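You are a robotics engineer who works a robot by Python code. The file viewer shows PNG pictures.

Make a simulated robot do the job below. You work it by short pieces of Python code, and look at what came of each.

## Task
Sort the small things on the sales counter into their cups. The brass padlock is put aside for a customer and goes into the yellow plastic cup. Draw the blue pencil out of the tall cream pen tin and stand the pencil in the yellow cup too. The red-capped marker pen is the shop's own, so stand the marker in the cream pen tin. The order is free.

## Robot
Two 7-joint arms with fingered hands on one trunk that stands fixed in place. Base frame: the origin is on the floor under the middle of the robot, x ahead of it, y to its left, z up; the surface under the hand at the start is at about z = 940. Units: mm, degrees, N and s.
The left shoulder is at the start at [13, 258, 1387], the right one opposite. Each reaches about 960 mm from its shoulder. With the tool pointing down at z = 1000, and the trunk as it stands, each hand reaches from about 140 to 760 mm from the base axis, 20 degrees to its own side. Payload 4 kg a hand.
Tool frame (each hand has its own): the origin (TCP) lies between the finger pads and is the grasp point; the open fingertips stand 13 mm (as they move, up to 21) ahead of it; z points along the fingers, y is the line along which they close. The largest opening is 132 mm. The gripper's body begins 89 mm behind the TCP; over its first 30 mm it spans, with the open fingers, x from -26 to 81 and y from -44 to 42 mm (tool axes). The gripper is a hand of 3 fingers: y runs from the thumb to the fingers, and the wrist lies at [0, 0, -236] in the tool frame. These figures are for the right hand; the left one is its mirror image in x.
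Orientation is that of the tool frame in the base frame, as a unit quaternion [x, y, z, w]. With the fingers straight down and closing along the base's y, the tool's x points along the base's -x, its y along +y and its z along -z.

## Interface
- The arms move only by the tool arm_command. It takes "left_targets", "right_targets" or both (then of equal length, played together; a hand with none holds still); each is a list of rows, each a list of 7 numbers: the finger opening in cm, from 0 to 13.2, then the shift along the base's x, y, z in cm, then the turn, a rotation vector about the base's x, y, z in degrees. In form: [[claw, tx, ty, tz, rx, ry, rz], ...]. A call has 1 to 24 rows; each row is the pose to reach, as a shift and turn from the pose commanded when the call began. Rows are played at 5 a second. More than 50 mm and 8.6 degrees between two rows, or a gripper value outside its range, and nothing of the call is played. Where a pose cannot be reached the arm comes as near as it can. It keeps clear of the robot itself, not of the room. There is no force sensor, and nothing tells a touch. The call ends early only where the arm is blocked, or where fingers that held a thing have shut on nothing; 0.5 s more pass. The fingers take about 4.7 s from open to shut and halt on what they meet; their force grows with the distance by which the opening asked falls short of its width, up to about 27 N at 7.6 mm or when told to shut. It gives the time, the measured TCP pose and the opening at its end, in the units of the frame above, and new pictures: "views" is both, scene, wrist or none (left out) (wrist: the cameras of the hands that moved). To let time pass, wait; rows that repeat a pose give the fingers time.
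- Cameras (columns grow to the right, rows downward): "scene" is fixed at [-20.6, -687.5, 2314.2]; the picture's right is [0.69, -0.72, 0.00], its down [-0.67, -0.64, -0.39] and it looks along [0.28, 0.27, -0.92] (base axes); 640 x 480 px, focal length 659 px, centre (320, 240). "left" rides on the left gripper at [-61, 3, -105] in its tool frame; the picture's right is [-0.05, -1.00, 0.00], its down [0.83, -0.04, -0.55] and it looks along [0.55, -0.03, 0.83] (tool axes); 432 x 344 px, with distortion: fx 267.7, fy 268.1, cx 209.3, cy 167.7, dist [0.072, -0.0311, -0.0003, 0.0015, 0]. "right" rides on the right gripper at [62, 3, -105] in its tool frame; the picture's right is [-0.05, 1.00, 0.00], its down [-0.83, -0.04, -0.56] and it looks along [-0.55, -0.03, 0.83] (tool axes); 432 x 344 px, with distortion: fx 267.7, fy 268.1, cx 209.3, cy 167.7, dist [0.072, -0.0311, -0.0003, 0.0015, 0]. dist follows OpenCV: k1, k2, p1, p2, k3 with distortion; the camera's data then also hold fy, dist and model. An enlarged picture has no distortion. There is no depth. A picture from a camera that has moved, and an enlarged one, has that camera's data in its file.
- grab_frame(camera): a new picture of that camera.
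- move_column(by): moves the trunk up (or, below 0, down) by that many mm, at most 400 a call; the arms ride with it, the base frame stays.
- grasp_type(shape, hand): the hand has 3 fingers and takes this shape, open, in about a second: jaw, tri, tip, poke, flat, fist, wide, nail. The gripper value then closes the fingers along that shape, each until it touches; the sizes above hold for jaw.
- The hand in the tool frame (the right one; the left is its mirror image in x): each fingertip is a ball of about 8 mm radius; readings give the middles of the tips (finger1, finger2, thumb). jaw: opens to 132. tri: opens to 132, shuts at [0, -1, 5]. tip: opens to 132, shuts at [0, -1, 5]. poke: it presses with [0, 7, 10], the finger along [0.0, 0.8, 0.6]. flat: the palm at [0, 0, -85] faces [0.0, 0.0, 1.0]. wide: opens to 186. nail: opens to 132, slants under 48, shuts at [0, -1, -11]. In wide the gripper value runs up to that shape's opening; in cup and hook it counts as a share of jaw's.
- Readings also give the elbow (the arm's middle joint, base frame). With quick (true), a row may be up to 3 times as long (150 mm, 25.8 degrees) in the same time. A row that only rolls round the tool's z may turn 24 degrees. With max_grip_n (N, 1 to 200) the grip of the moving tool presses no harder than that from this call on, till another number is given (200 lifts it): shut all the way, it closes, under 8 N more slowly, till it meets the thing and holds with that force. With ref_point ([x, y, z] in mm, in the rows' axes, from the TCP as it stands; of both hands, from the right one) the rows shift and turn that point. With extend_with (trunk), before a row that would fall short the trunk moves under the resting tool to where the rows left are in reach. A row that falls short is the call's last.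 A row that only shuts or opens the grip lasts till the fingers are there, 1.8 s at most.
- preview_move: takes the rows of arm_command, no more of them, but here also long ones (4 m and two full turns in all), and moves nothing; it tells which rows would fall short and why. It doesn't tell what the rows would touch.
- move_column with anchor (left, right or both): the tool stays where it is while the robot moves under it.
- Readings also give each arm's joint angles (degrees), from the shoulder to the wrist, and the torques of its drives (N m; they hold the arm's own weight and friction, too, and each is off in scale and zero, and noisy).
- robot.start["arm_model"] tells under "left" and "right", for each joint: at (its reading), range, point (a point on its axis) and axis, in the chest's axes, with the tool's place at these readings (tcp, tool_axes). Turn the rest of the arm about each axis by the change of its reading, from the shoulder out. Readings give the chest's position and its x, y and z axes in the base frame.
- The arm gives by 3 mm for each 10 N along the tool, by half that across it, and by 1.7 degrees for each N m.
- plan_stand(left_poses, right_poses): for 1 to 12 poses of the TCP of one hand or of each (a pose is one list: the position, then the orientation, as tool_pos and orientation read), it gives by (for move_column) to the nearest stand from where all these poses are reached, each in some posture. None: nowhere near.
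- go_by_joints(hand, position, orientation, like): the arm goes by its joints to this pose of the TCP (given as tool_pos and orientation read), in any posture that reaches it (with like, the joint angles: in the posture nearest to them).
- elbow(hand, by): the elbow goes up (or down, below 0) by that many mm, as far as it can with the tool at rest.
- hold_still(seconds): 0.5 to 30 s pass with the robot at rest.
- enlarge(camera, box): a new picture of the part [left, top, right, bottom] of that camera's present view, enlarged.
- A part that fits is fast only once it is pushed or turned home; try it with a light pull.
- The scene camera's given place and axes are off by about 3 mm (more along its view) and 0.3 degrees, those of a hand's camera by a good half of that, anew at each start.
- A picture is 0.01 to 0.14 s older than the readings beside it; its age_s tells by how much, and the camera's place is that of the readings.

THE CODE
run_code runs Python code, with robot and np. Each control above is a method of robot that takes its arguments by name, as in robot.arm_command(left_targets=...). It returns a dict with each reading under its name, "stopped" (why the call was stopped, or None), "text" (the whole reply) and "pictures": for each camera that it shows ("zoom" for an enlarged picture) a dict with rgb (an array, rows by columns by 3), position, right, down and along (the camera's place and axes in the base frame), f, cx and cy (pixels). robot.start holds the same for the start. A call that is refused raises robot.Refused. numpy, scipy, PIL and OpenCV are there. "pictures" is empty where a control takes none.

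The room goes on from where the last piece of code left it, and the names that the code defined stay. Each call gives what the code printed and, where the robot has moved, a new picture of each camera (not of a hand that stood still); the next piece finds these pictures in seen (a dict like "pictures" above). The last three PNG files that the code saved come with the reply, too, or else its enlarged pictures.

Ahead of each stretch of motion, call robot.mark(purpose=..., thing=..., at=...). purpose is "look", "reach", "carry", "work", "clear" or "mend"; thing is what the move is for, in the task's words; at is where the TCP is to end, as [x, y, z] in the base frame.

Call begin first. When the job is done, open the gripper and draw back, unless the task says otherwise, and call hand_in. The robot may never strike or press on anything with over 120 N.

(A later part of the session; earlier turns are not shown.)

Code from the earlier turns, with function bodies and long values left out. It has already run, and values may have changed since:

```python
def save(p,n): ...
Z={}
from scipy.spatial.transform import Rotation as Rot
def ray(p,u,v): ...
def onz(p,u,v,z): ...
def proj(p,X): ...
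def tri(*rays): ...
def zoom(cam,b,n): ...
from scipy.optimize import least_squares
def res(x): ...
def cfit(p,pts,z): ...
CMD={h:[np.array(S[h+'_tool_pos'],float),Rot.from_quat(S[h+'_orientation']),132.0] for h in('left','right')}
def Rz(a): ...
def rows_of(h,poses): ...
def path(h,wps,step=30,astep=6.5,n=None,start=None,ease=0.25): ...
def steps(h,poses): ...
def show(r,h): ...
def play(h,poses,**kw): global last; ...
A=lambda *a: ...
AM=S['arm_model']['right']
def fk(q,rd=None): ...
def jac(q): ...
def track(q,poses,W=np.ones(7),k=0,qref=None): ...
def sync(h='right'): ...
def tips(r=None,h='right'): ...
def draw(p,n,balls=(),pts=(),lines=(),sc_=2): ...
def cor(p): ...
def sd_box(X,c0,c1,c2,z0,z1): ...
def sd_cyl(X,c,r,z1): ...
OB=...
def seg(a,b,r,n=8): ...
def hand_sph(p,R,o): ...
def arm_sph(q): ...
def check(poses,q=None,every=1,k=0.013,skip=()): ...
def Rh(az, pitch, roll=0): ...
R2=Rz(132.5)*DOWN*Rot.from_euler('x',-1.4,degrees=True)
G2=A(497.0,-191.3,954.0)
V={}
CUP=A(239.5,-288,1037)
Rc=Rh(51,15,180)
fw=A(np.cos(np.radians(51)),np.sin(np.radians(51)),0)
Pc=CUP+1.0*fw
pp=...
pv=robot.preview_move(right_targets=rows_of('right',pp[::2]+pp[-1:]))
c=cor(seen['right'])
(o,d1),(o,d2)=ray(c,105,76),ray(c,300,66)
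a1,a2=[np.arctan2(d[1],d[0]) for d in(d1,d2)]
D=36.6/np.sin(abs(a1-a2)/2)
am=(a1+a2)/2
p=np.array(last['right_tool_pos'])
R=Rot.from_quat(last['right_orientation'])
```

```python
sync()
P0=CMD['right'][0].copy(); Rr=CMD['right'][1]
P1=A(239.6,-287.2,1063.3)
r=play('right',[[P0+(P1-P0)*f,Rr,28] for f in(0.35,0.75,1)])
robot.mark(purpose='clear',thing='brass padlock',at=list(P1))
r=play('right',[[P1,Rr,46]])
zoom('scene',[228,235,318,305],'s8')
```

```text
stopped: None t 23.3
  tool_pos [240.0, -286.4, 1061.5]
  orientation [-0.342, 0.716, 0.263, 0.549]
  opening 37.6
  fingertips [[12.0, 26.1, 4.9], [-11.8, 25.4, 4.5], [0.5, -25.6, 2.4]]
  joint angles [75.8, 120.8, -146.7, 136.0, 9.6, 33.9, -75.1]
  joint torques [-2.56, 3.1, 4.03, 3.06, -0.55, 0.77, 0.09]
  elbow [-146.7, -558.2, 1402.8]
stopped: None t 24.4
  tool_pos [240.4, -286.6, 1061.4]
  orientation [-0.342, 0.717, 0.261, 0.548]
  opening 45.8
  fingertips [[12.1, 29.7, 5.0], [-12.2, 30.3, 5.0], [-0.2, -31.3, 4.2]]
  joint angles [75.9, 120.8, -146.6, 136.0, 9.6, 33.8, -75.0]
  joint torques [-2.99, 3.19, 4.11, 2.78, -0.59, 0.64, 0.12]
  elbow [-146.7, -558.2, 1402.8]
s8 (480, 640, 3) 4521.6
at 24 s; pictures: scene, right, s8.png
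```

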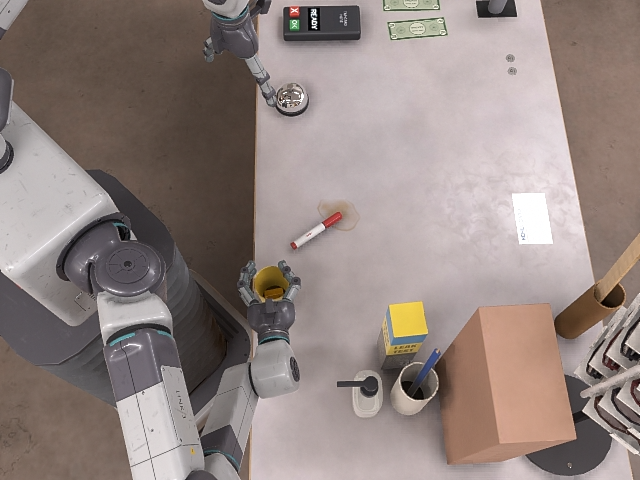

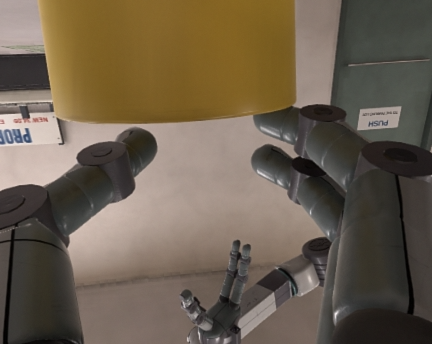

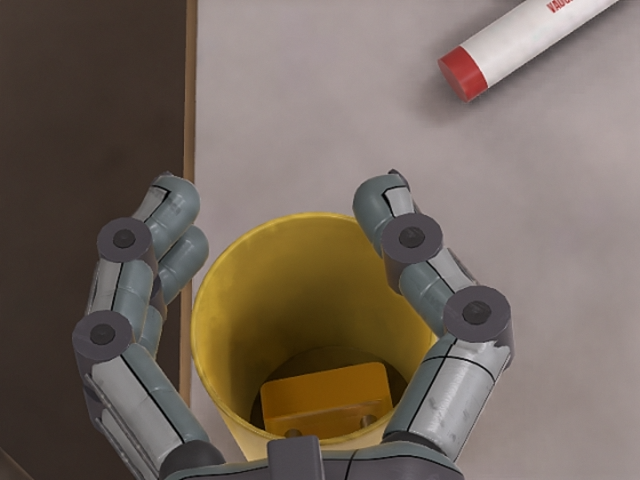

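```python
s8=Z['s8']
print(cfit(s8,[(191,335),(205,280),(250,230),(310,212),(350,217),(205,385),(240,425),(355,437),(400,405)],1038))
print(cfit(s8,[(252,405),(270,372),(300,352),(330,347),(370,352),(405,380)],943))
print([onz(s8,u,v,953) for u,v in[(261,383),(386,361)]])
for j4 in(130,136,140,144):
    q=np.array(last['right_joint angles']);q[3]=j4;P=fk(q)[2];print(j4,np.linalg.norm(P[5]-P[1]))
RG=np.array(AM['range'])
def track(q,poses,k=0.013):
    q=np.array(q,float); out=[]; mid=RG.mean(1)
    for pt,Rt,*_ in poses:
        for it in range(6):
            p,R,P,J=jac(q); e=np.r_[(pt-p)/1000,(Rt*R.inv()).as_rotvec()]
            W=np.ones(7)
            for rep in range(3):
                Ji=np.diag(W)@J.T@np.linalg.inv(J@np.diag(W)@J.T+1e-5*np.eye(6))
                dq=np.degrees(Ji@e)
                bad=((q+dq>RG[:,1])&(dq>0))|((q+dq<RG[:,0])&(dq<0))
                if not bad.any(): break
                W[bad]=0
            q=q+dq
            if it==0: q=q+k*(np.eye(7)-np.linalg.pinv(J)@J)@(mid-q)
            q=np.clip(q,RG[:,0],RG[:,1])
        out.append(q.copy())
    return out
def byw(w,R,o): return (np.array(w,float)+236*R.apply([0,0,1]),R,o)
def W_(L): return [[np.array(p,float),R,o] for p,R,o in L]
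for sg in (1,-1):
    w=[byw([85,-490,1165],Rh(49,13,sg*175),42),byw([50,-580,1245],Rh(38,14,sg*115),36),byw([35,-645,1285],Rh(20,17,sg*50),30),([245,-655,1185],Rh(4,18,0),24)]
    pp=path('right',w,astep=6.3,ease=0.15);print(sg,steps('right',pp))
    qe=check(pp,every=5)
    rest=[([298,-652,1152],Rh(3,18,0),24),([262,-660,1180],Rh(3,0,0),24),([262,-660,1360],Rh(3,0,0),24),([195,-520,1330],Rh(30,-14,0),24),([175,-376,1231],Rh(50,-22,0),24),([189,-358,1138],Rh(50,-25,0),24),([140,-420,1150],Rh(50,-20,0),24),([200,-450,1290],Rh(40,10,0),24),([350,-380,1200],Rh(10,70,0),24),([450,-277,955],Rh(-10,90,0),24)]
    print(robot.preview_move(right_targets=rows_of('right',W_(w+rest)))['text'][:400])
    check(path('right',rest,start=pp[-1],ease=0.05),q=qe,every=4)
```

```text
[ 230.2 -310.7   36.4]
[ 229.9 -311.1   27.3]
[array([ 222.4, -287. ,  953. ]), array([ 255. , -310.3,  953. ])]
130 374.3847094856675
136 342.4522748944934
140 320.7378077619704
144 298.73369195847727
1 (34, np.float64(19.821079736949866), np.float64(7.309381896237106))
0 [ 239. -290. 1068.] [  75  121 -145  136   10   35  -74] elb [-150 -558 1404] [[(9, 'cup'), (75, 'table')], [(58, 'pump'), (108, 'cup')]]
5 [ 234. -341. 1134.] [  68  133 -132  137    3   43  -73] elb [-196 -522 1449] [[(65, 'pump'), (70, 'cup')], [(51, 'pump'), (141, 'carton')]]
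10 [ 231. -404. 1174.] [  73  144 -126  134   -6   48  -90] elb [-245 -476 1446] [[(25, 'pump'), (103, 'carton')], [(59, 'pump'), (132, 'carton')]]
15 [ 233. -468. 1197.] [  75  147 -121  129   -2   52 -117] elb [-255 -465 1442] [[(42, 'pump'), (78, 'carton')], [(73, 'pump'), (135, 'carton')]]
20 [ 244. -532. 1213.] [  70  147 -115  127    8   47 -151] elb [-247 -466 1470] [[(27, 'carton'), (33, 'pump')], [(101, 'pump'), (143, 'carton')]]
25 [ 247. -592. 1213.] [  82  147 -115  119   -2   42 -167] elb [-258 -466 1415] [[(21, 'carton'), (42, 'pump')], [(117, 'pump'), (151, 'carton')]]
30 [ 246. -644. 1192.] [ 109  147 -115  107  -37   42 -166] elb [-241 -466 1289] [[(35, 'carton'), (48, 'tin')], [(110, 'box'), (114, 'pump')]]
33 [ 245. -655. 1185.] [ 115  147 -115  105  -45   43 -166] elb [-229 -467 1264] [[(42, 'carton'), (44, 'tin')], [(100, 'box'), (115, 'pump')]]
right hand would fall short: row 4, 5, 6, 7, 8, 9, 10, 11, 12, 13 (row 4: joint 2, 7 at its end (1 is at the shoulder); short by 90.0 mm and 49.0 degrees; another posture of the arm reaches the last pose; with extend_with the robot looks for a place from which the rows are in reach)
right fingertips at the last pose, as now bent (base frame): [[456.0, -308.0, 948.0], [433.0, -304.0, 948.0], [455.0
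0 [ 254. -654. 1179.] [ 116  147 -116  105  -46   41 -166] elb [-228 -466 1260] [[(35, 'carton'), (38, 'tin')], [(99, 'box'), (105, 'pump')]]
4 [ 276. -657. 1164.] [ 133  147 -120  100  -50   43 -166] elb [-178 -466 1194] [[(22, 'tin'), (23, 'carton')], [(64, 'box'), (94, 'pump')]]
8 [ 262. -660. 1272.] [ 129  147 -112  103  -41   44 -167] elb [-191 -469 1211] [[(39, 'box'), (66, 'carton')], [(80, 'box'), (159, 'pump')]]
12 [ 259. -655. 1359.] [ 117  147 -103  109  -31   41 -166] elb [-225 -470 1260] [[(44, 'box'), (145, 'carton')], [(109, 'box'), (205, 'carton')]]
16 [ 200. -537. 1335.] [ 134  147 -108  106  -27   66 -166] elb [-176 -469 1195] [[(117, 'carton'), (152, 'pump')], [(108, 'box'), (178, 'pump')]]
20 [ 180. -424. 1283.] [ 140  147 -118  112  -23   72 -166] elb [-152 -468 1173] [[(94, 'pump'), (125, 'carton')], [(106, 'box'), (112, 'pump')]]
24 [ 181. -365. 1182.] [ 145  146 -126  111  -24   75 -167] elb [-130 -467 1157] [[(69, 'pump'), (128, 'table')], [(67, 'pump'), (77, 'carton')]]
28 [ 144. -411. 1147.] [ 157  146 -122   82  -31  101 -167] elb [ -79 -469 1135] [[(57, 'pump'), (100, 'table')], [(46, 'box'), (92, 'pump')]]
32 [ 175. -446. 1257.] [ 129  146 -114  111  -32   76 -168] elb [-189 -472 1212] [[(101, 'pump'), (112, 'carton')], [(121, 'box'), (133, 'carton')]]
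36 [ 231. -445. 1284.] [ 101  146 -103  120  -37   62 -168] elb [-248 -473 1333] [[(99, 'carton'), (159, 'pump')], [(151, 'carton'), (155, 'box')]]
40 [ 292. -417. 1251.] [ 110  136  -94  137  -78   69 -110] elb [-199 -516 1312] [[(80, 'carton'), (177, 'pump')], [(180, 'carton'), (206, 'box')]]
44 [ 349. -381. 1202.] [ 95 105 -86 132 -92  77 -73] elb [ -47 -594 1385] [[(97, 'carton'), (176, 'cup')], [(167, 'carton'), (191, 'box')]]
48 [ 395. -344. 1126.] [ 85  84 -88 120 -97  79 -55] elb [  74 -592 1383] [[(140, 'cup'), (148, 'carton')], [(133, 'carton'), (149, 'box')]]
52 [ 435. -298. 1012.] [  75   66  -92  104 -101   75  -44] elb [ 172 -554 1342] [[(58, 'table'), (137, 'cup')], [(54, 'carton'), (119, 'box')]]
55 [ 450. -277.  955.] [  70   58  -93   96 -103   72  -40] elb [ 203 -529 1315] [[(2, 'table'), (143, 'cup')], [(28, 'carton'), (100, 'pump')]]
-1 (39, np.float64(18.46299142008506), np.float64(6.924787996549347))
0 [ 239. -289. 1067.] [  75  121 -145  136   10   35  -74] elb [-150 -558 1404] [[(9, 'cup'), (75, 'table')], [(58, 'pump'), (108, 'cup')]]
5 [ 235. -335. 1128.] [  64  130 -131  138   11   44  -58] elb [-177 -534 1457] [[(65, 'pump'), (75, 'cup')], [(50, 'pump'), (144, 'carton')]]
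10 [ 231. -394. 1169.] [  52  136 -119  138   20   52  -29] elb [-175 -515 1514] [[(57, 'pump'), (108, 'carton')], [(50, 'pump'), (134, 'carton')]]
15 [ 231. -449. 1191.] [  41  140 -110  136   28   56    1] elb [-155 -499 1562] [[(47, 'pump'), (96, 'carton')], [(70, 'pump'), (134, 'carton')]]
20 [ 239. -505. 1207.] [  34  142 -105  134   39   58   28] elb [-136 -491 1588] [[(39, 'pump'), (52, 'carton')], [(91, 'pump'), (140, 'carton')]]
25 [ 247. -558. 1216.] [  30  142 -101  132   50   59   55] elb [-117 -490 1602] [[(12, 'carton'), (45, 'pump')], [(110, 'pump'), (149, 'carton')]]
30 [ 247. -607. 1209.] [  26  140 -100  128   58   59   79] elb [-100 -498 1602] [[(21, 'carton'), (49, 'pump')], [(122, 'pump'), (157, 'tin')]]
35 [ 246. -647. 1190.] [  26  138 -100  127   69   57   99] elb [ -94 -510 1592] [[(39, 'carton'), (45, 'pump')], [(117, 'pump'), (150, 'tin')]]
38 [ 245. -655. 1185.] [  26  137 -100  126   71   56  104] elb [ -95 -512 1589] [[(42, 'carton'), (44, 'tin')], [(115, 'pump'), (147, 'tin')]]
right hand would fall short: row 4, 5, 6, 7, 8, 9, 10, 11, 12, 13 (row 4: joint 2, 7 at its end (1 is at the shoulder); short by 7.0 mm and 27.0 degrees; another posture of the arm reaches the last pose; with extend_with the robot looks for a place from which the rows are in reach)
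right fingertips at the last pose, as now bent (base frame): [[456.0, -308.0, 948.0], [433.0, -304.0, 948.0], [455.0,
0 [ 254. -654. 1179.] [ 27 136 -99 126  72  54 103] elb [ -94 -517 1582] [[(35, 'carton'), (38, 'tin')], [(105, 'pump'), (136, 'tin')]]
4 [ 276. -657. 1164.] [  34  126 -104  122   76   62   96] elb [ -94 -549 1531] [[(22, 'tin'), (23, 'carton')], [(68, 'pump'), (99, 'tin')]]
8 [ 262. -660. 1272.] [  34  139 -100  127   73   66  104] elb [-125 -503 1582] [[(39, 'box'), (66, 'carton')], [(132, 'pump'), (143, 'box')]]
12 [ 259. -655. 1359.] [ 60 141 -98 117  51  46 128] elb [-203 -497 1505] [[(44, 'box'), (145, 'carton')], [(85, 'box'), (185, 'pump')]]
16 [ 200. -537. 1335.] [ 60 141 -94 127  46  62 131] elb [-200 -497 1510] [[(117, 'carton'), (152, 'pump')], [(113, 'box'), (150, 'carton')]]
20 [ 180. -424. 1283.] [ -5 131 -94 135  40 112  80] elb [  27 -535 1585] [[(94, 'pump'), (125, 'carton')], [(82, 'pump'), (168, 'carton')]]
24 [ 181. -365. 1182.] [ -5 108 -89 128  35 101  74] elb [  18 -590 1465] [[(69, 'pump'), (128, 'table')], [(54, 'pump'), (96, 'table')]]
28 [ 144. -411. 1147.] [ -8 105 -92 117  33 107  73] elb [  17 -594 1443] [[(57, 'pump'), (100, 'table')], [(69, 'table'), (71, 'pump')]]
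32 [ 175. -446. 1257.] [-11 139 -95 135  42 104  83] elb [  53 -505 1618] [[(101, 'pump'), (112, 'carton')], [(112, 'pump'), (181, 'carton')]]
36 [ 231. -445. 1284.] [ -9 139 -95 135  53  81  84] elb [  46 -505 1619] [[(99, 'carton'), (159, 'pump')], [(105, 'pump'), (184, 'tin')]]
40 [ 292. -417. 1251.] [-56  82  34 135  51 -34 122] elb [   0 -596 1349] [[(80, 'carton'), (177, 'pump')], [(87, 'carton'), (132, 'pump')]]
44 [ 349. -381. 1202.] [  90   62  -64  135   70 -113  146] elb [ 195 -544 1400] [[(97, 'carton'), (176, 'cup')], [(126, 'carton'), (145, 'box')]]
48 [ 395. -344. 1126.] [ 16  79 -21 141  73 -89 141] elb [  59 -589 1324] [[(140, 'cup'), (148, 'carton')], [(128, 'carton'), (134, 'pump')]]
52 [ 435. -298. 1012.] [ 24  55 -39 124  56 -98 146] elb [ 119 -522 1202] [[(58, 'table'), (137, 'cup')], [(28, 'pump'), (74, 'carton')]]
55 [ 450. -277.  955.] [ 25  47 -44 115  50 -96 148] elb [ 133 -491 1172] [[(2, 'table'), (143, 'cup')], [(20, 'pump'), (87, 'carton')]]
at 24 s; pictures: scene
```

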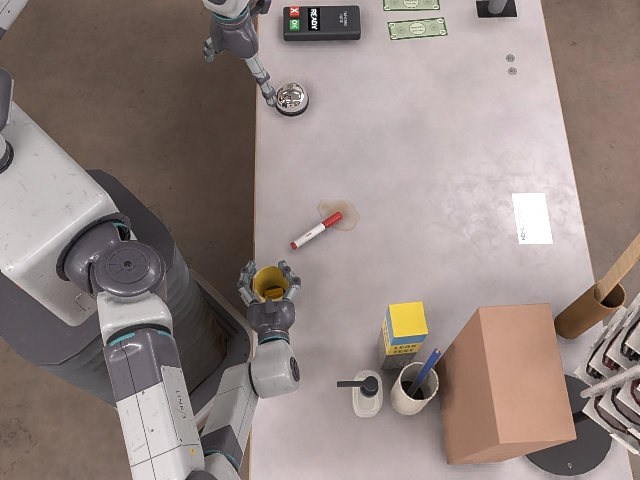

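```python
OB['cup']=lambda X:sd_cyl(X,(229.5,-310.5),36.6,1039)
def ik(p,R,q0,fix=None):
    def f(q):
        a,B,_,_=fk(q); r=np.r_[(a-p),300*(B*R.inv()).as_rotvec(),0.002*(q-q0)]
        return r if fix is None else np.r_[r,q[fix[0]]-fix[1]]
    s=least_squares(f,np.array(q0,float)); return s.x,np.abs(s.fun[:6]).max()
def family(p,R,q0):
    q,_=ik(p,R,np.array(q0,float)); out=[]
    for sg in(1,-1):
        qq=q.copy(); n0=None
        for i in range(60):
            J=jac(qq)[3]; n=np.linalg.svd(J)[2][-1]
            if n0 is None: n=n*np.sign(n[0])*sg
            elif n@n0<0: n=-n
            n0=n; qq=track(qq+5*n,[[p,R]],k=0)[0]
            if i%5==0: out.append((sg*i,qq.copy()))
            if np.any(qq>=RG[:,1]-.5)|np.any(qq<=RG[:,0]+.5): out.append((sg*i,qq.copy()));break
    for i,q in sorted(out,key=lambda a:a[0]): print('  ',np.round(q).astype(int),np.round(fk(q)[2][3]).astype(int))
for p,R in [([245,-655,1185],Rh(4,18,0)),([298,-652,1152],Rh(3,18,0)),([262,-660,1360],Rh(3,0,0)),([189,-358,1138],Rh(50,-25,0))]:
    print(p); family(A(*p),R,[40,130,-100,125,-100,-50,-80])
```

```text
[245, -655, 1185]
   [ -61  143  -76  107  -63 -115  -54] [ 237 -485 1501]
   [ -51  141  -77  106  -71 -108  -58] [ 206 -496 1532]
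   [-34 137 -79 106 -82 -95 -61] [ 143 -511 1573]
   [-15 135 -83 106 -93 -83 -61] [  72 -520 1596]
   [   3  134  -87  106 -103  -71  -60] [   0 -523 1601]
   [  28  135  -93  107 -120  -55  -53] [ -94 -519 1580]
   [  21  135  -91  107 -115  -60  -55] [ -69 -521 1589]
   [  44  138  -96  109 -134  -46  -44] [-151 -510 1550]
   [  58  140  -97  111 -149  -39  -33] [-195 -499 1514]
   [  68  143  -98  114 -164  -35  -22] [-224 -488 1480]
   [  68  143  -98  114 -164  -35  -22] [-224 -488 1480]
[298, -652, 1152]
   [ -66  147  -69  106  -56 -109  -53] [ 260 -468 1484]
   [ -65  146  -68  106  -57 -108  -53] [ 256 -471 1489]
   [-49 140 -68 105 -70 -97 -59] [ 200 -499 1536]
   [-31 134 -70 104 -81 -84 -63] [ 133 -521 1565]
   [-13 130 -75 104 -91 -73 -64] [  64 -536 1576]
   [   6  128  -81  104 -101  -61  -62] [  -2 -544 1571]
   [  31  128  -90  105 -117  -47  -56] [ -84 -546 1544]
   [  24  127  -87  105 -112  -51  -59] [ -62 -546 1554]
   [  48  129  -95  107 -131  -39  -49] [-132 -541 1514]
   [  61  132  -99  109 -146  -32  -38] [-169 -532 1481]
   [  72  134 -101  112 -163  -27  -24] [-196 -522 1449]
   [  73  134 -101  112 -164  -27  -24] [-197 -522 1447]
[262, -660, 1360]
   [ 107  147  -87  110 -159   -8  -67] [-246 -469 1311]
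   [ 107  147  -87  110 -159   -8  -67] [-246 -469 1311]
   [  14  147  -87  108 -104  -81  -59] [ -50 -469 1648]
   [  14  147  -87  108 -104  -81  -59] [ -50 -469 1648]
[189, -358, 1138]
   [ -66  110  -23  106 -125 -111  -98] [ 117 -581 1403]
   [ -61  107  -26  107 -127 -109  -96] [ 100 -586 1404]
   [ -42  101  -40  107 -131 -104  -92] [  60 -594 1406]
   [ -24   99  -56  107 -134 -101  -89] [  38 -597 1406]
   [  -5   98  -72  108 -136 -100  -87] [  22 -598 1405]
   [  13   98  -89  108 -137  -98  -86] [   7 -598 1403]
   [  39   99 -112  108 -140  -96  -83] [ -15 -597 1400]
   [  32   99 -105  108 -139  -97  -84] [  -8 -598 1401]
   [  58  102 -127  109 -143  -94  -79] [ -39 -595 1396]
   [  76  108 -140  110 -148  -90  -74] [ -80 -587 1385]
   [  91  119 -146  111 -158  -85  -63] [-141 -562 1360]
   [  97  126 -146  112 -164  -83  -56] [-174 -541 1341]
at 24 s; pictures: none, as the robot has not moved
```

```python
import time
def pv(w,n=260):
    try: return robot.preview_move(right_targets=rows_of('right',W_(w)))['text'].split('\n')[0][:n]
    except robot.Refused as e: return 'REF '+str(e)
rest=[([298,-652,1152],Rh(3,18,0),24),([262,-660,1200],Rh(8,0,0),24),([262,-662,1360],Rh(25,0,0),24),([195,-520,1330],Rh(45,-14,0),24),([175,-376,1231],Rh(50,-22,0),24),([189,-358,1138],Rh(50,-25,0),24)]
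for sg in(1,-1):
  for name,w in dict(
    a=[byw([85,-490,1165],Rh(49,13,sg*175),42),byw([50,-580,1245],Rh(38,14,sg*115),36),byw([35,-645,1285],Rh(20,17,sg*50),30),([245,-655,1185],Rh(4,18,0),24)],
    b=[([235,-310,1130],Rh(52,10,sg*175),42),([225,-440,1240],Rh(55,5,sg*100),36),([215,-570,1250],Rh(45,5,sg*20),30),([245,-655,1185],Rh(8,18,0),24)],
    c=[([235,-310,1130],Rh(52,0,sg*175),42),([225,-400,1240],Rh(55,-10,sg*100),36),([215,-520,1250],Rh(50,-5,sg*5),30),([245,-655,1185],Rh(8,18,0),24)],
    d=[([260,-300,1130],Rh(45,20,sg*175),42),([320,-400,1200],Rh(20,30,sg*110),36),([300,-520,1280],Rh(0,20,sg*45),30),([245,-620,1240],Rh(0,18,sg*10),24),([245,-655,1185],Rh(4,18,0),24)]).items():
    print(sg,name,pv(w+rest))
```

```text
1 a right hand would fall short: row 4, 5, 6, 7, 8, 9, 10 (row 4: joint 2, 7 at its end (1 is at the shoulder); short by 90.0 mm and 49.0 degrees; another posture of the arm reaches the last pose; with extend_with the robot looks for a place from which the rows ar
1 b right hand would fall short: row 4, 5, 6, 7, 8, 9, 10 (row 4: joint 2, 7 at its end (1 is at the shoulder); short by 80.0 mm and 39.0 degrees; another posture of the arm reaches the last pose; with extend_with the robot looks for a place from which the rows ar
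1 c right hand would fall short: row 3, 4, 5, 6, 7, 8, 9, 10 (row 3: joint 2, 7 at its end (1 is at the shoulder); short by 27.0 mm and 22.0 degrees; another posture of the arm reaches the last pose; with extend_with the robot looks for a place from which the rows
1 d right hand would fall short: row 3, 4, 5, 6, 7, 8, 9, 10, 11 (row 3: joint 2, 4 at its end (1 is at the shoulder); short by 98.0 mm and 40.0 degrees; another posture of the arm reaches the last pose; with extend_with the robot looks for a place from which the 
-1 a right hand would fall short: row 4, 5, 6, 7, 8, 9, 10 (row 4: joint 2, 7 at its end (1 is at the shoulder); short by 7.0 mm and 27.0 degrees; another posture of the arm reaches the last pose; with extend_with the robot looks for a place from which the rows are
-1 b right hand would fall short: row 4, 5, 6, 7, 8, 9, 10 (row 4: joint 2, 7 at its end (1 is at the shoulder); short by 7.0 mm and 25.0 degrees; another posture of the arm reaches the last pose; with extend_with the robot looks for a place from which the rows are
-1 c right hand would fall short: row 4, 5, 6, 7, 8, 9, 10 (row 4: joint 2, 7 at its end (1 is at the shoulder); short by 10.0 mm and 25.0 degrees; another posture of the arm reaches the last pose; with extend_with the robot looks for a place from which the rows ar
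-1 d right hand would fall short: row 3, 4, 5, 6, 7, 8, 9, 10, 11 (row 3: joint 2, 4 at its end (1 is at the shoulder); short by 113.0 mm and 61.0 degrees; another posture of the arm reaches the last pose; with extend_with the robot looks for a place from which the
at 24 s; pictures: scene
```

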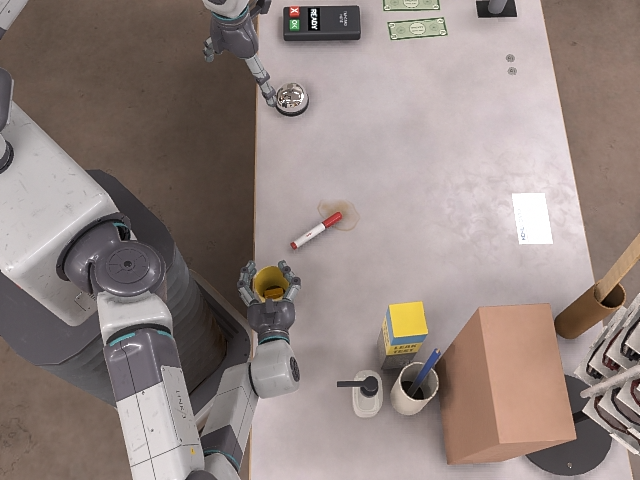

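```python
def jcheck(qa,qb,o=40,n=11,pr=True):
    worst=1e9
    for f in np.linspace(0,1,n):
        q=qa+(qb-qa)*f;p,R,P,_=fk(q);out=[]
        for L in(hand_sph(p,R,o),arm_sph(q)):
            d=sorted((round(float((g(L[:,:3])-L[:,3]).min())),nm) for nm,g in OB.items()); out.append(d[0]);worst=min(worst,d[0][0])
        if pr: print('   ',np.round(p).astype(int),np.round(P[5]).astype(int),np.round(P[3]).astype(int),out)
    return worst
lift=[([238,-305,1110],Rh(50,14,180),40),([225,-365,1200],Rh(48,8,-175),26)]
print(pv(lift))
qa=check(path('right',lift),every=2)
for nm,q0 in dict(F=[25,135,-92,107,-118,-57,-54],N=[30,137,-100,126,66,56,104]).items():
    for p,R in [([215,-645,1240],Rh(10,16,0))]:
        qb,e=ik(A(*p),R,np.array(q0,float),fix=(0,35));print(nm,p,qb,e);jcheck(qa,qb)
for p,R in [([298,-652,1152],Rh(3,18,0)),([262,-660,1360],Rh(15,0,0)),([189,-358,1138],Rh(50,-25,0)),([450,-277,955],Rh(-10,90,0)),([258,-660,1150],Rh(10,5,0))]:
    print(p); family(A(*p),R,[30,137,-100,126,66,56,104] if p[2]>1000 else [50,50,-70,115,70,-90,140])
```

```text
every row is in reach
0 [ 240. -290. 1071.] [  75  121 -144  136    9   35  -74] elb [-151 -557 1406] [[(12, 'cup'), (79, 'table')], [(58, 'pump'), (88, 'cup')]]
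2 [ 238. -307. 1113.] [  68  127 -135  139    6   38  -67] elb [-172 -541 1439] [[(53, 'cup'), (79, 'pump')], [(56, 'pump'), (124, 'cup')]]
4 [ 233. -332. 1157.] [  63  134 -127  140    6   45  -60] elb [-191 -520 1470] [[(76, 'pump'), (98, 'cup')], [(62, 'pump'), (143, 'carton')]]
6 [ 226. -360. 1194.] [  60  139 -122  139    8   53  -54] elb [-203 -503 1492] [[(82, 'pump'), (125, 'carton')], [(68, 'pump'), (136, 'carton')]]
7 [ 225. -365. 1200.] [  60  139 -121  139    8   55  -53] elb [-204 -500 1495] [[(82, 'pump'), (122, 'carton')], [(69, 'pump'), (136, 'carton')]]
F [215, -645, 1240] [  35.   143.6  -92.7  108.3 -132.7  -60.1  -42.1] 2.322302958450776e-05
    [ 225 -365 1200] [  68 -539 1233] [-204 -500 1495] [(82, 'pump'), (69, 'pump')]
    [ 208 -391 1132] [  69 -547 1243] [-200 -499 1506] [(58, 'pump'), (59, 'pump')]
    [ 189 -445 1080] [  67 -554 1251] [-195 -497 1517] [(29, 'pump'), (51, 'pump')]
    [ 174 -515 1053] [  63 -561 1256] [-189 -496 1528] [(-3, 'pump'), (48, 'pump')]
    [ 169 -588 1053] [  56 -569 1259] [-183 -495 1538] [(-23, 'pump'), (54, 'pump')]
    [ 175 -652 1076] [  48 -580 1262] [-177 -493 1549] [(6, 'pump'), (68, 'pump')]
    [ 190 -696 1116] [  37 -593 1264] [-169 -491 1559] [(15, 'tin'), (86, 'pump')]
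    [ 209 -713 1160] [  26 -611 1269] [-162 -490 1569] [(43, 'tin'), (106, 'pump')]
    [ 225 -705 1199] [  13 -633 1276] [-154 -488 1578] [(40, 'box'), (126, 'pump')]
    [ 228 -679 1226] [   1 -657 1288] [-145 -486 1587] [(48, 'box'), (148, 'pump')]
    [ 215 -645 1240] [  -9 -684 1305] [-136 -484 1596] [(65, 'carton'), (168, 'box')]
N [215, -645, 1240] [  35.   145.1 -105.1  124.4   52.4   59.1  116.6] 1.7650032048399662e-05
    [ 225 -365 1200] [  68 -539 1233] [-204 -500 1495] [(82, 'pump'), (69, 'pump')]
    [ 227 -392 1198] [  60 -555 1235] [-201 -498 1506] [(72, 'pump'), (64, 'pump')]
    [ 228 -420 1197] [  51 -571 1238] [-197 -496 1517] [(57, 'pump'), (64, 'pump')]
    [ 228 -448 1198] [  43 -587 1242] [-192 -493 1528] [(48, 'pump'), (68, 'pump')]
    [ 228 -476 1199] [  34 -602 1248] [-187 -491 1538] [(37, 'pump'), (76, 'pump')]
    [ 227 -505 1202] [  26 -618 1255] [-182 -489 1549] [(29, 'pump'), (87, 'pump')]
    [ 225 -533 1207] [  18 -632 1263] [-175 -487 1559] [(27, 'pump'), (102, 'pump')]
    [ 223 -562 1212] [  10 -646 1272] [-169 -484 1569] [(27, 'carton'), (117, 'pump')]
    [ 220 -590 1220] [   3 -659 1282] [-161 -482 1579] [(45, 'carton'), (135, 'pump')]
    [ 218 -618 1229] [  -3 -672 1293] [-153 -479 1588] [(52, 'carton'), (153, 'pump')]
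    [ 215 -645 1240] [  -9 -684 1305] [-145 -477 1598] [(65, 'carton'), (168, 'box')]
[298, -652, 1152]
   [-62 147 -59 124 119 108 106] [ 256 -466 1499]
   [-62 147 -59 124 119 108 106] [ 256 -466 1499]
   [-45 141 -63 125 109  95 101] [ 194 -495 1549]
   [-27 135 -69 125 101  82  98] [ 122 -518 1577]
   [ -9 131 -76 125  94  70  96] [  49 -532 1586]
   [ 10 130 -86 125  87  59  96] [ -21 -540 1577]
   [ 36 130 -99 125  75  44  99] [-107 -539 1540]
   [ 29 129 -95 125  79  48  97] [ -84 -540 1553]
   [  54  132 -108  124   64   34  104] [-159 -531 1501]
   [  68  134 -115  123   50   28  113] [-196 -520 1457]
   [  79  137 -120  121   33   24  126] [-219 -509 1417]
   [  88  140 -124  118   15   23  140] [-232 -498 1380]
   [  96  142 -125  114   -3   25  155] [-239 -486 1345]
   [ 104  145 -126  111  -21   28  169] [-242 -473 1307]
   [ 106  146 -125  110  -24   29  172] [-241 -470 1300]
[262, -660, 1360]
   [ -5 147 -88 120  80  99 115] [  36 -471 1652]
   [ 10 146 -90 120  72  89 117] [ -33 -474 1647]
   [ 35 145 -94 119  58  71 125] [-139 -478 1601]
   [ 28 145 -93 119  62  76 122] [-112 -477 1618]
   [ 52 145 -98 118  45  61 133] [-196 -478 1546]
   [  68  145 -100  116   31   54  144] [-233 -477 1483]
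   [  82  146 -102  113   15   51  156] [-251 -475 1419]
   [  96  146 -104  110   -1   51  169] [-253 -473 1356]
   [  99  146 -104  109   -5   51  172] [-251 -472 1341]
[189, -358, 1138]
   [-66 113 -37 122  43 112  60] [ 124 -578 1410]
   [-53 106 -46 122  41 107  65] [  83 -590 1414]
   [-35 102 -60 122  38 103  70] [  48 -595 1414]
   [-17 100 -77 121  36 100  73] [  25 -597 1412]
   [  2  99 -93 121  35  98  75] [   8 -598 1410]
   [  28  100 -117  121   33   96   78] [ -16 -597 1407]
   [  20   99 -110  121   33   97   77] [  -9 -597 1408]
   [  46  101 -133  121   31   94   81] [ -36 -595 1403]
   [  63  105 -147  120   28   91   85] [ -63 -590 1396]
   [  63  105 -147  120   28   91   85] [ -63 -590 1396]
[450, -277, 955]
   [  10   12  -14  109   15 -115  119] [  94 -320 1063]
   [  10   14  -16  110   18 -114  121] [  95 -334 1066]
   [  13   28  -24  112   32 -109  133] [ 103 -404 1094]
   [  19   40  -35  114   44 -102  143] [ 119 -463 1138]
   [ 29  50 -49 115  53 -93 150] [ 140 -504 1190]
   [ 48  58 -73 116  62 -82 156] [ 168 -530 1257]
   [ 42  57 -66 116  60 -85 155] [ 161 -525 1239]
   [ 63  60 -90 116  67 -75 159] [ 186 -535 1298]
   [  79   59 -108  116   71  -68  162] [ 204 -534 1338]
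   [  94   56 -125  117   76  -60  164] [ 224 -523 1382]
   [ 107   48 -141  117   82  -50  166] [ 247 -499 1432]
   [ 111   45 -147  117   84  -46  167] [ 257 -484 1452]
[258, -660, 1150]
   [-56 129 -61 114 102 115  97] [ 179 -538 1483]
   [-46 126 -65 114  97 109  95] [ 148 -548 1502]
   [-27 123 -74 114  90  99  95] [  90 -560 1523]
   [ -8 120 -85 114  83  89  95] [  34 -566 1531]
   [ 12 120 -96 114  76  80  97] [ -21 -567 1528]
   [  38  123 -111  113   65   68  101] [ -96 -559 1506]
   [  31  122 -107  114   68   72  100] [ -75 -562 1515]
   [  56  127 -120  112   55   60  107] [-148 -547 1476]
   [  73  132 -126  111   42   53  115] [-193 -528 1433]
   [  86  137 -130  109   27   48  126] [-224 -506 1383]
   [  98  143 -131  106   10   46  138] [-240 -482 1331]
   [ 107  147 -131  103   -4   46  148] [-244 -463 1289]
at 24 s; pictures: scene
```

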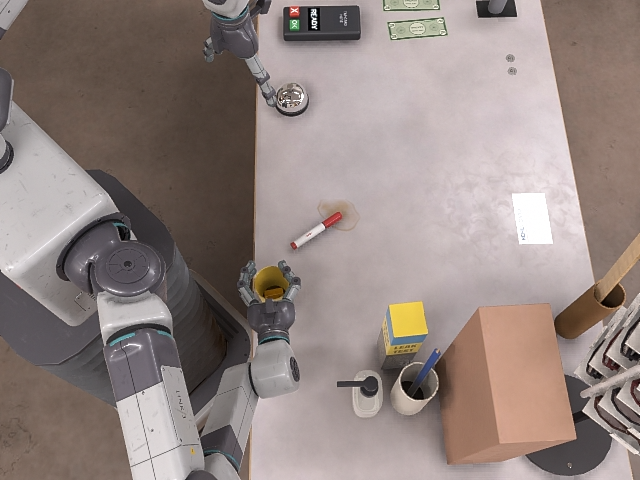

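```python
robot.mark(purpose='clear',thing='brass padlock',at=[212,-360,1235])
last=robot.move_column(by=48); show(last,'right'); print(last['chest position'],last['trunk travel left (down, up)'])
sync()
lift=[([232,-312,1165],Rh(50,13,180),34),([212,-360,1235],Rh(48,8,-172),24)]
t_=pv(lift);print(t_)
if t_.startswith('every'):
    r=play('right',path('right',lift))
    qa=np.array(last['right_joint angles'])
    for p,R in [([215,-648,1235],Rh(10,17,0)),([225,-652,1215],Rh(8,17,0))]:
        qb,e=ik(A(*p),R,A(30,137,-100,126,66,56,104),fix=(0,30));print(p,qb,e);jcheck(qa,qb,o=24)
    zoom('scene',[245,258,301,306],'s9')
```

```text
stopped: None t 25.6
  tool_pos [240.8, -287.2, 1107.1]
  orientation [-0.343, 0.716, 0.263, 0.548]
  opening 45.9
  fingertips [[12.1, 29.7, 5.0], [-12.2, 30.3, 5.0], [-0.2, -31.3, 4.2]]
  joint angles [59.6, 114.7, -134.2, 138.7, 26.1, 35.5, -88.8]
  joint torques [-2.32, 8.5, 3.81, 2.74, -0.75, 0.6, 0.15]
  elbow [-105.1, -576.2, 1475.1]
[-26.8, -3.2, 1433.6] [-459.0, 3.0]
every row is in reach
stopped: None t 27.9
  tool_pos [212.4, -362.2, 1236.5]
  orientation [-0.259, 0.71, 0.308, 0.578]
  opening 24.1
  fingertips [[11.7, 20.0, 5.1], [-11.5, 19.6, 4.9], [-0.5, -20.9, 3.8]]
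  joint angles [45.1, 136.9, -117.0, 141.2, 17.8, 58.1, -63.7]
  joint torques [-4.19, 10.52, 4.13, 0.69, -0.22, 0.64, 0.1]
  elbow [-162.0, -510.3, 1586.0]
[215, -648, 1235] [  30.   137.3 -106.5  122.2   58.5   61.1  108.4] 1.3930950334972717e-05
    [ 209 -359 1239] [  53 -533 1273] [-164 -510 1585] [(117, 'pump'), (109, 'pump')]
    [ 213 -386 1233] [  47 -549 1272] [-160 -510 1590] [(105, 'pump'), (102, 'pump')]
    [ 217 -414 1228] [  41 -566 1272] [-155 -510 1595] [(88, 'pump'), (98, 'pump')]
    [ 219 -442 1225] [  35 -582 1273] [-150 -510 1599] [(74, 'pump'), (97, 'pump')]
    [ 221 -471 1222] [  28 -598 1275] [-146 -510 1604] [(59, 'pump'), (100, 'pump')]
    [ 221 -500 1221] [  22 -614 1277] [-141 -510 1608] [(48, 'pump'), (106, 'pump')]
    [ 221 -530 1221] [  16 -629 1281] [-136 -510 1612] [(45, 'pump'), (115, 'pump')]
    [ 221 -560 1222] [  10 -644 1286] [-130 -510 1616] [(33, 'carton'), (127, 'pump')]
    [ 219 -589 1225] [   4 -659 1291] [-125 -510 1620] [(44, 'carton'), (140, 'pump')]
    [ 217 -619 1229] [  -2 -673 1297] [-120 -510 1624] [(52, 'carton'), (155, 'pump')]
    [ 215 -648 1235] [  -8 -687 1304] [-114 -510 1628] [(68, 'carton'), (166, 'box')]
[225, -652, 1215] [  30.   134.2 -106.1  122.1   63.    59.3  105. ] 8.44869461683051e-06
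    [ 209 -359 1239] [  53 -533 1273] [-164 -510 1585] [(117, 'pump'), (109, 'pump')]
    [ 215 -386 1232] [  48 -549 1270] [-159 -511 1589] [(104, 'pump'), (101, 'pump')]
    [ 220 -414 1226] [  43 -565 1269] [-153 -513 1593] [(86, 'pump'), (95, 'pump')]
    [ 223 -443 1221] [  37 -581 1269] [-148 -514 1596] [(72, 'pump'), (92, 'pump')]
    [ 226 -472 1217] [  32 -597 1269] [-142 -515 1599] [(55, 'pump'), (93, 'pump')]
    [ 228 -502 1214] [  27 -612 1270] [-136 -516 1603] [(44, 'pump'), (97, 'pump')]
    [ 229 -532 1212] [  21 -627 1271] [-131 -518 1606] [(37, 'pump'), (104, 'pump')]
    [ 229 -562 1211] [  16 -642 1274] [-125 -519 1608] [(21, 'carton'), (113, 'pump')]
    [ 229 -592 1211] [  11 -656 1277] [-119 -520 1611] [(32, 'carton'), (125, 'pump')]
    [ 227 -622 1212] [   6 -670 1280] [-113 -521 1613] [(42, 'carton'), (138, 'pump')]
    [ 225 -652 1215] [   1 -683 1284] [-107 -522 1616] [(59, 'carton'), (149, 'pump')]
s9 (480, 640, 3) 6593.9
at 28 s; pictures: scene, right, left, s9.png
```

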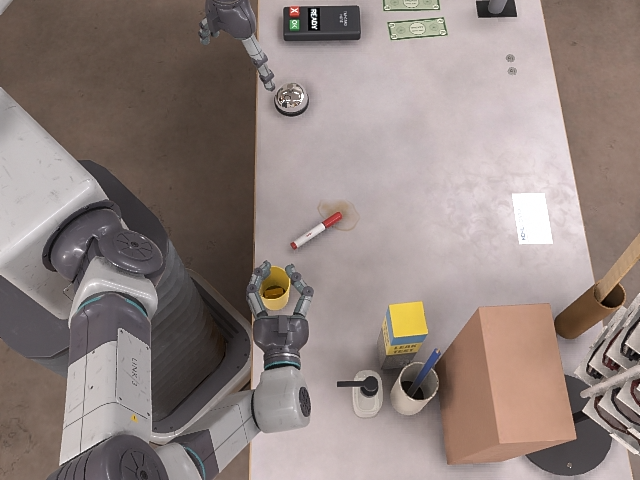

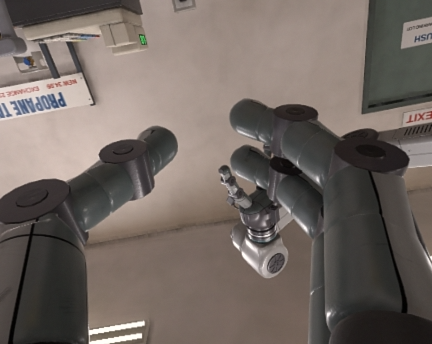

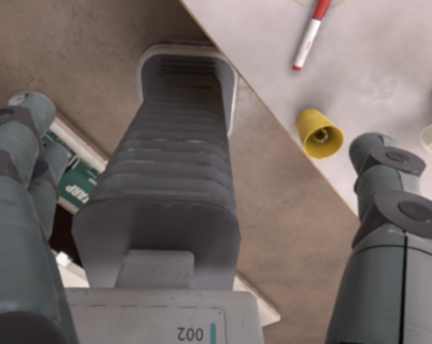

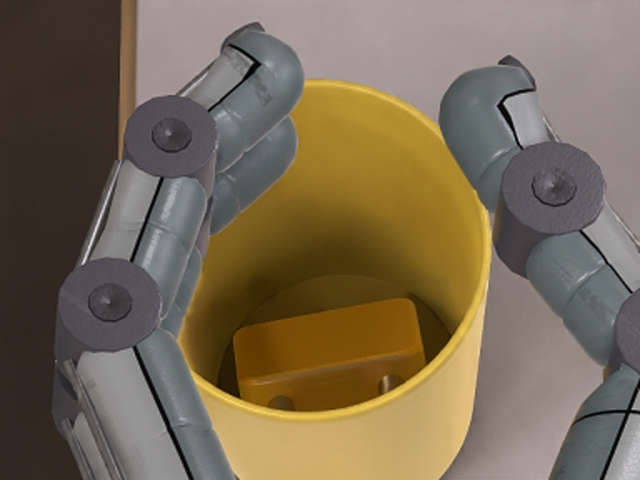

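```python
w=[([212,-480,1240],Rh(36,11,-105),24),([212,-600,1235],Rh(18,15,-35),24),([235,-655,1195],Rh(6,18,0),24)]
print(pv(w+rest))
print(pv(w))
zoom('left',[290,103,355,165],'lcup2')
```

```text
right hand would fall short: row 3, 4 (row 3: joint 2, 7 at its end (1 is at the shoulder); short by 4.0 mm and 25.0 degrees; another posture of the arm reaches the last pose; with extend_with the robot looks for a place from which the rows are in reach)
right hand would fall short: row 3 (row 3: joint 2, 7 at its end (1 is at the shoulder); short by 4.0 mm and 25.0 degrees; another posture of the arm reaches the last pose; with extend_with the robot looks for a place from which the rows are in reach)
lcup2 (343, 432, 3) 1500.2
at 28 s; pictures: scene, lcup2.png
```

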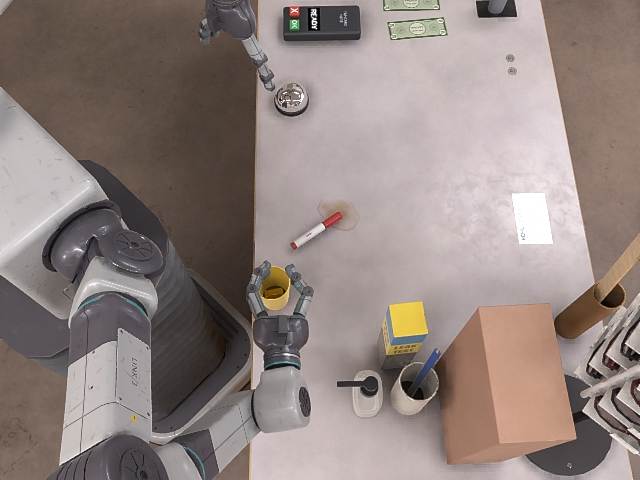

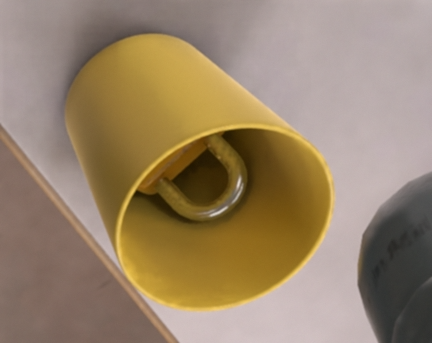

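```python
print(np.array(rows_of('right',W_(w))))
def rows_of(h,poses):
    p0,R0,_=CMD[h]; prev=np.zeros(3); out=[]
    for p,R,o in poses:
        v=(R*R0.inv()).as_rotvec(degrees=True); n=np.linalg.norm(v)
        if n>1:
            v=min((v+360*k*v/n for k in(-1,0,1)),key=lambda x:np.linalg.norm(x-prev))
        prev=v; out.append([float(o)/10,*map(float,(np.array(p)-p0)/10),*map(float,v)])
    return out
print(pv(w+rest))
pp=path('right',w,astep=7,ease=0.15);print(steps('right',pp));check(pp,every=3)
```

```text
[[   2.4   -0.   -12.     0.5   47.6   46.4  -21.7]
 [   2.4   -0.   -24.     0.   114.1   78.2  -41.5]
 [   2.4    2.3  -29.5   -4.  -153.9  -79.6   41.8]]
every row is in reach
(32, np.float64(12.81044443079972), np.float64(7.341554121635207))
0 [ 212. -362. 1235.] [  45  136 -117  140   19   58  -63] elb [-161 -515 1581] [[(113, 'pump'), (135, 'carton')], [(103, 'pump'), (155, 'carton')]]
3 [ 212. -382. 1237.] [  43  135 -116  139   22   61  -53] elb [-152 -516 1588] [[(105, 'pump'), (122, 'carton')], [(98, 'pump'), (153, 'carton')]]
6 [ 212. -417. 1239.] [  38  135 -113  136   28   66  -35] elb [-137 -518 1600] [[(89, 'pump'), (110, 'carton')], [(96, 'pump'), (153, 'carton')]]
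9 [ 212. -451. 1240.] [  33  136 -110  133   34   68  -17] elb [-122 -516 1614] [[(78, 'pump'), (104, 'carton')], [(103, 'pump'), (157, 'carton')]]
12 [ 212. -485. 1240.] [  28  137 -107  131   38   69    1] elb [-107 -511 1630] [[(64, 'pump'), (94, 'carton')], [(117, 'pump'), (164, 'carton')]]
15 [ 212. -518. 1240.] [  24  137 -105  129   43   70   18] elb [ -92 -511 1639] [[(56, 'pump'), (78, 'carton')], [(129, 'pump'), (172, 'carton')]]
18 [ 212. -550. 1238.] [  21  136 -104  127   49   72   37] elb [ -79 -514 1641] [[(55, 'carton'), (58, 'pump')], [(139, 'pump'), (183, 'carton')]]
21 [ 212. -581. 1237.] [  18  136 -104  126   55   72   56] elb [ -69 -516 1643] [[(51, 'carton'), (65, 'pump')], [(148, 'pump'), (184, 'box')]]
24 [ 213. -611. 1232.] [  17  135 -102  124   61   72   73] elb [ -61 -519 1642] [[(56, 'carton'), (71, 'pump')], [(156, 'pump'), (176, 'box')]]
27 [ 225. -639. 1212.] [  16  132 -101  123   68   68   89] elb [ -55 -530 1629] [[(51, 'carton'), (61, 'pump')], [(144, 'pump'), (163, 'box')]]
30 [ 234. -654. 1196.] [ 17 130 -99 123  74  64  98] elb [ -54 -536 1620] [[(51, 'carton'), (53, 'pump')], [(131, 'pump'), (154, 'box')]]
31 [ 235. -655. 1195.] [ 17 130 -99 123  74  64  99] elb [ -55 -537 1619] [[(51, 'carton'), (53, 'pump')], [(130, 'pump'), (154, 'box')]]
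at 28 s; pictures: scene
```

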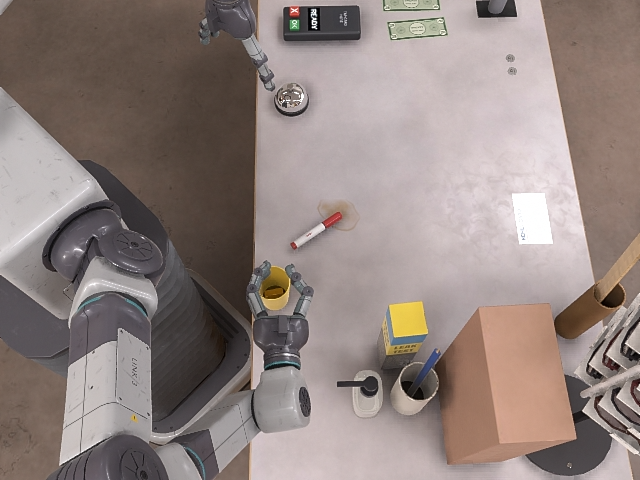

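```python
w=[([212,-480,1238],Rh(36,11,-105),24),([212,-600,1228],Rh(18,15,-35),24),([243,-655,1180],Rh(5,18,0),24)]
pp=path('right',w,astep=7.6,ease=0.15);print(steps('right',pp));check(pp,every=6)
assert steps('right',pp)[2]<8.5
robot.mark(purpose='reach',thing='blue pencil',at=[298,-652,1152])
r=play('right',pp)
zoom('right',[100,40,320,230],'h9')
zoom('scene',[385,320,465,400],'s10')
zoom('scene',[245,258,301,306],'s9')
```

```text
(29, np.float64(15.730485103759897), np.float64(8.133113576159534))
0 [ 212. -362. 1235.] [  45  136 -117  140   19   58  -63] elb [-161 -515 1581] [[(113, 'pump'), (134, 'carton')], [(103, 'pump'), (155, 'carton')]]
6 [ 212. -426. 1238.] [  37  135 -113  135   30   66  -31] elb [-133 -518 1603] [[(85, 'pump'), (108, 'carton')], [(96, 'pump'), (153, 'carton')]]
12 [ 212. -500. 1238.] [  26  137 -106  130   40   69    8] elb [ -99 -512 1634] [[(57, 'pump'), (89, 'carton')], [(122, 'pump'), (167, 'carton')]]
18 [ 212. -572. 1232.] [  19  135 -104  126   54   72   49] elb [ -71 -518 1639] [[(47, 'carton'), (58, 'pump')], [(142, 'pump'), (186, 'box')]]
24 [ 227. -635. 1203.] [  17  131 -101  123   69   68   86] elb [ -55 -535 1623] [[(48, 'carton'), (52, 'pump')], [(136, 'pump'), (163, 'box')]]
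28 [ 243. -655. 1180.] [ 18 128 -99 122  76  62  97] elb [ -53 -545 1608] [[(39, 'tin'), (40, 'pump')], [(114, 'pump'), (146, 'tin')]]
stopped: None t 34.7
  tool_pos [243.3, -655.9, 1181.6]
  orientation [0.809, 0.036, 0.586, -0.028]
  opening 24.4
  fingertips [[11.7, 20.0, 5.1], [-11.5, 19.6, 4.9], [-0.5, -20.9, 3.8]]
  joint angles [12.8, 128.8, -96.6, 123.3, 77.8, 65.3, 96.6]
  joint torques [-1.08, 21.61, 1.92, -2.41, -0.11, 0.64, 0.14]
  elbow [-34.1, -541.2, 1617.3]
h9 (343, 432, 3) 489.3
s10 (480, 640, 3) 3956.4
s9 (480, 640, 3) 6593.9
at 35 s; pictures: scene, right, h9.png, s10.png, s9.png
```

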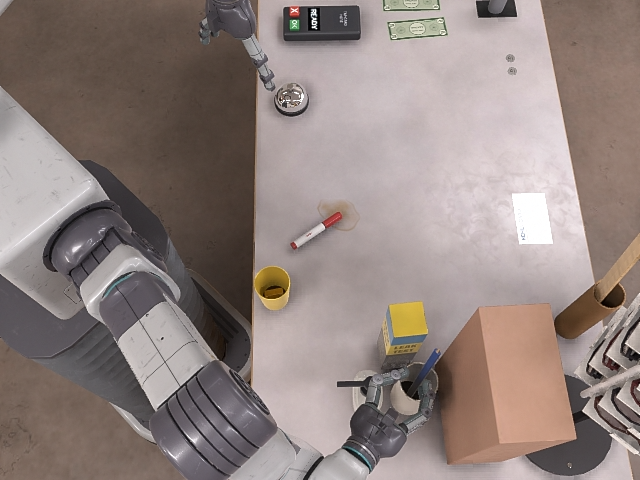

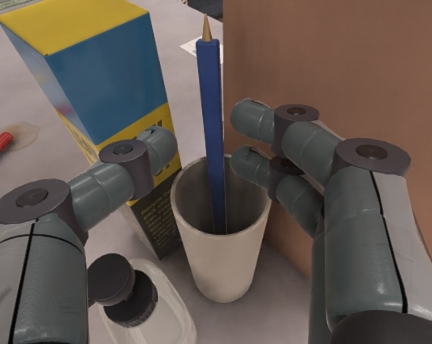

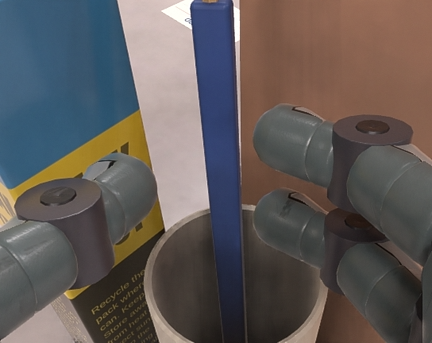

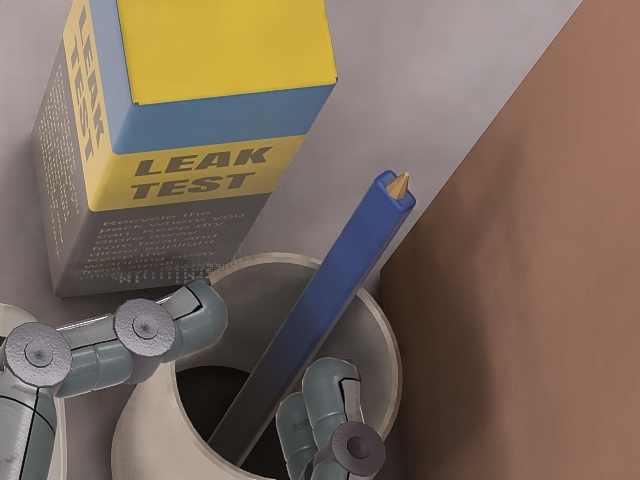

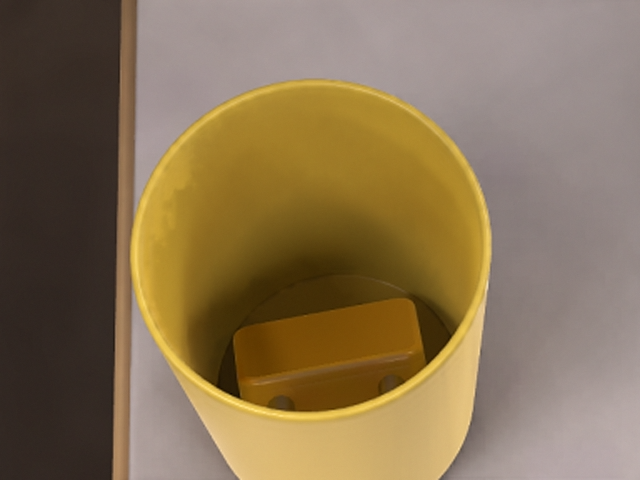

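```python
zoom('right',[130,0,270,110],'h10')
zoom('right',[150,135,290,245],'h11')
s10=Z['s10'];T=tips();print(T)
draw(s10,'o',balls=[(t,8) for t in T],sc_=1)
W0=dict(seen['right'])
```

```text
h10 (343, 432, 3) 832.6
h11 (343, 432, 3) 830.6
[[ 253.6 -675.1 1191.1]
 [ 246.1 -675.3 1169.1]
 [ 244.8 -634.8 1180. ]]
at 35 s; pictures: h10.png, h11.png, o.png
```

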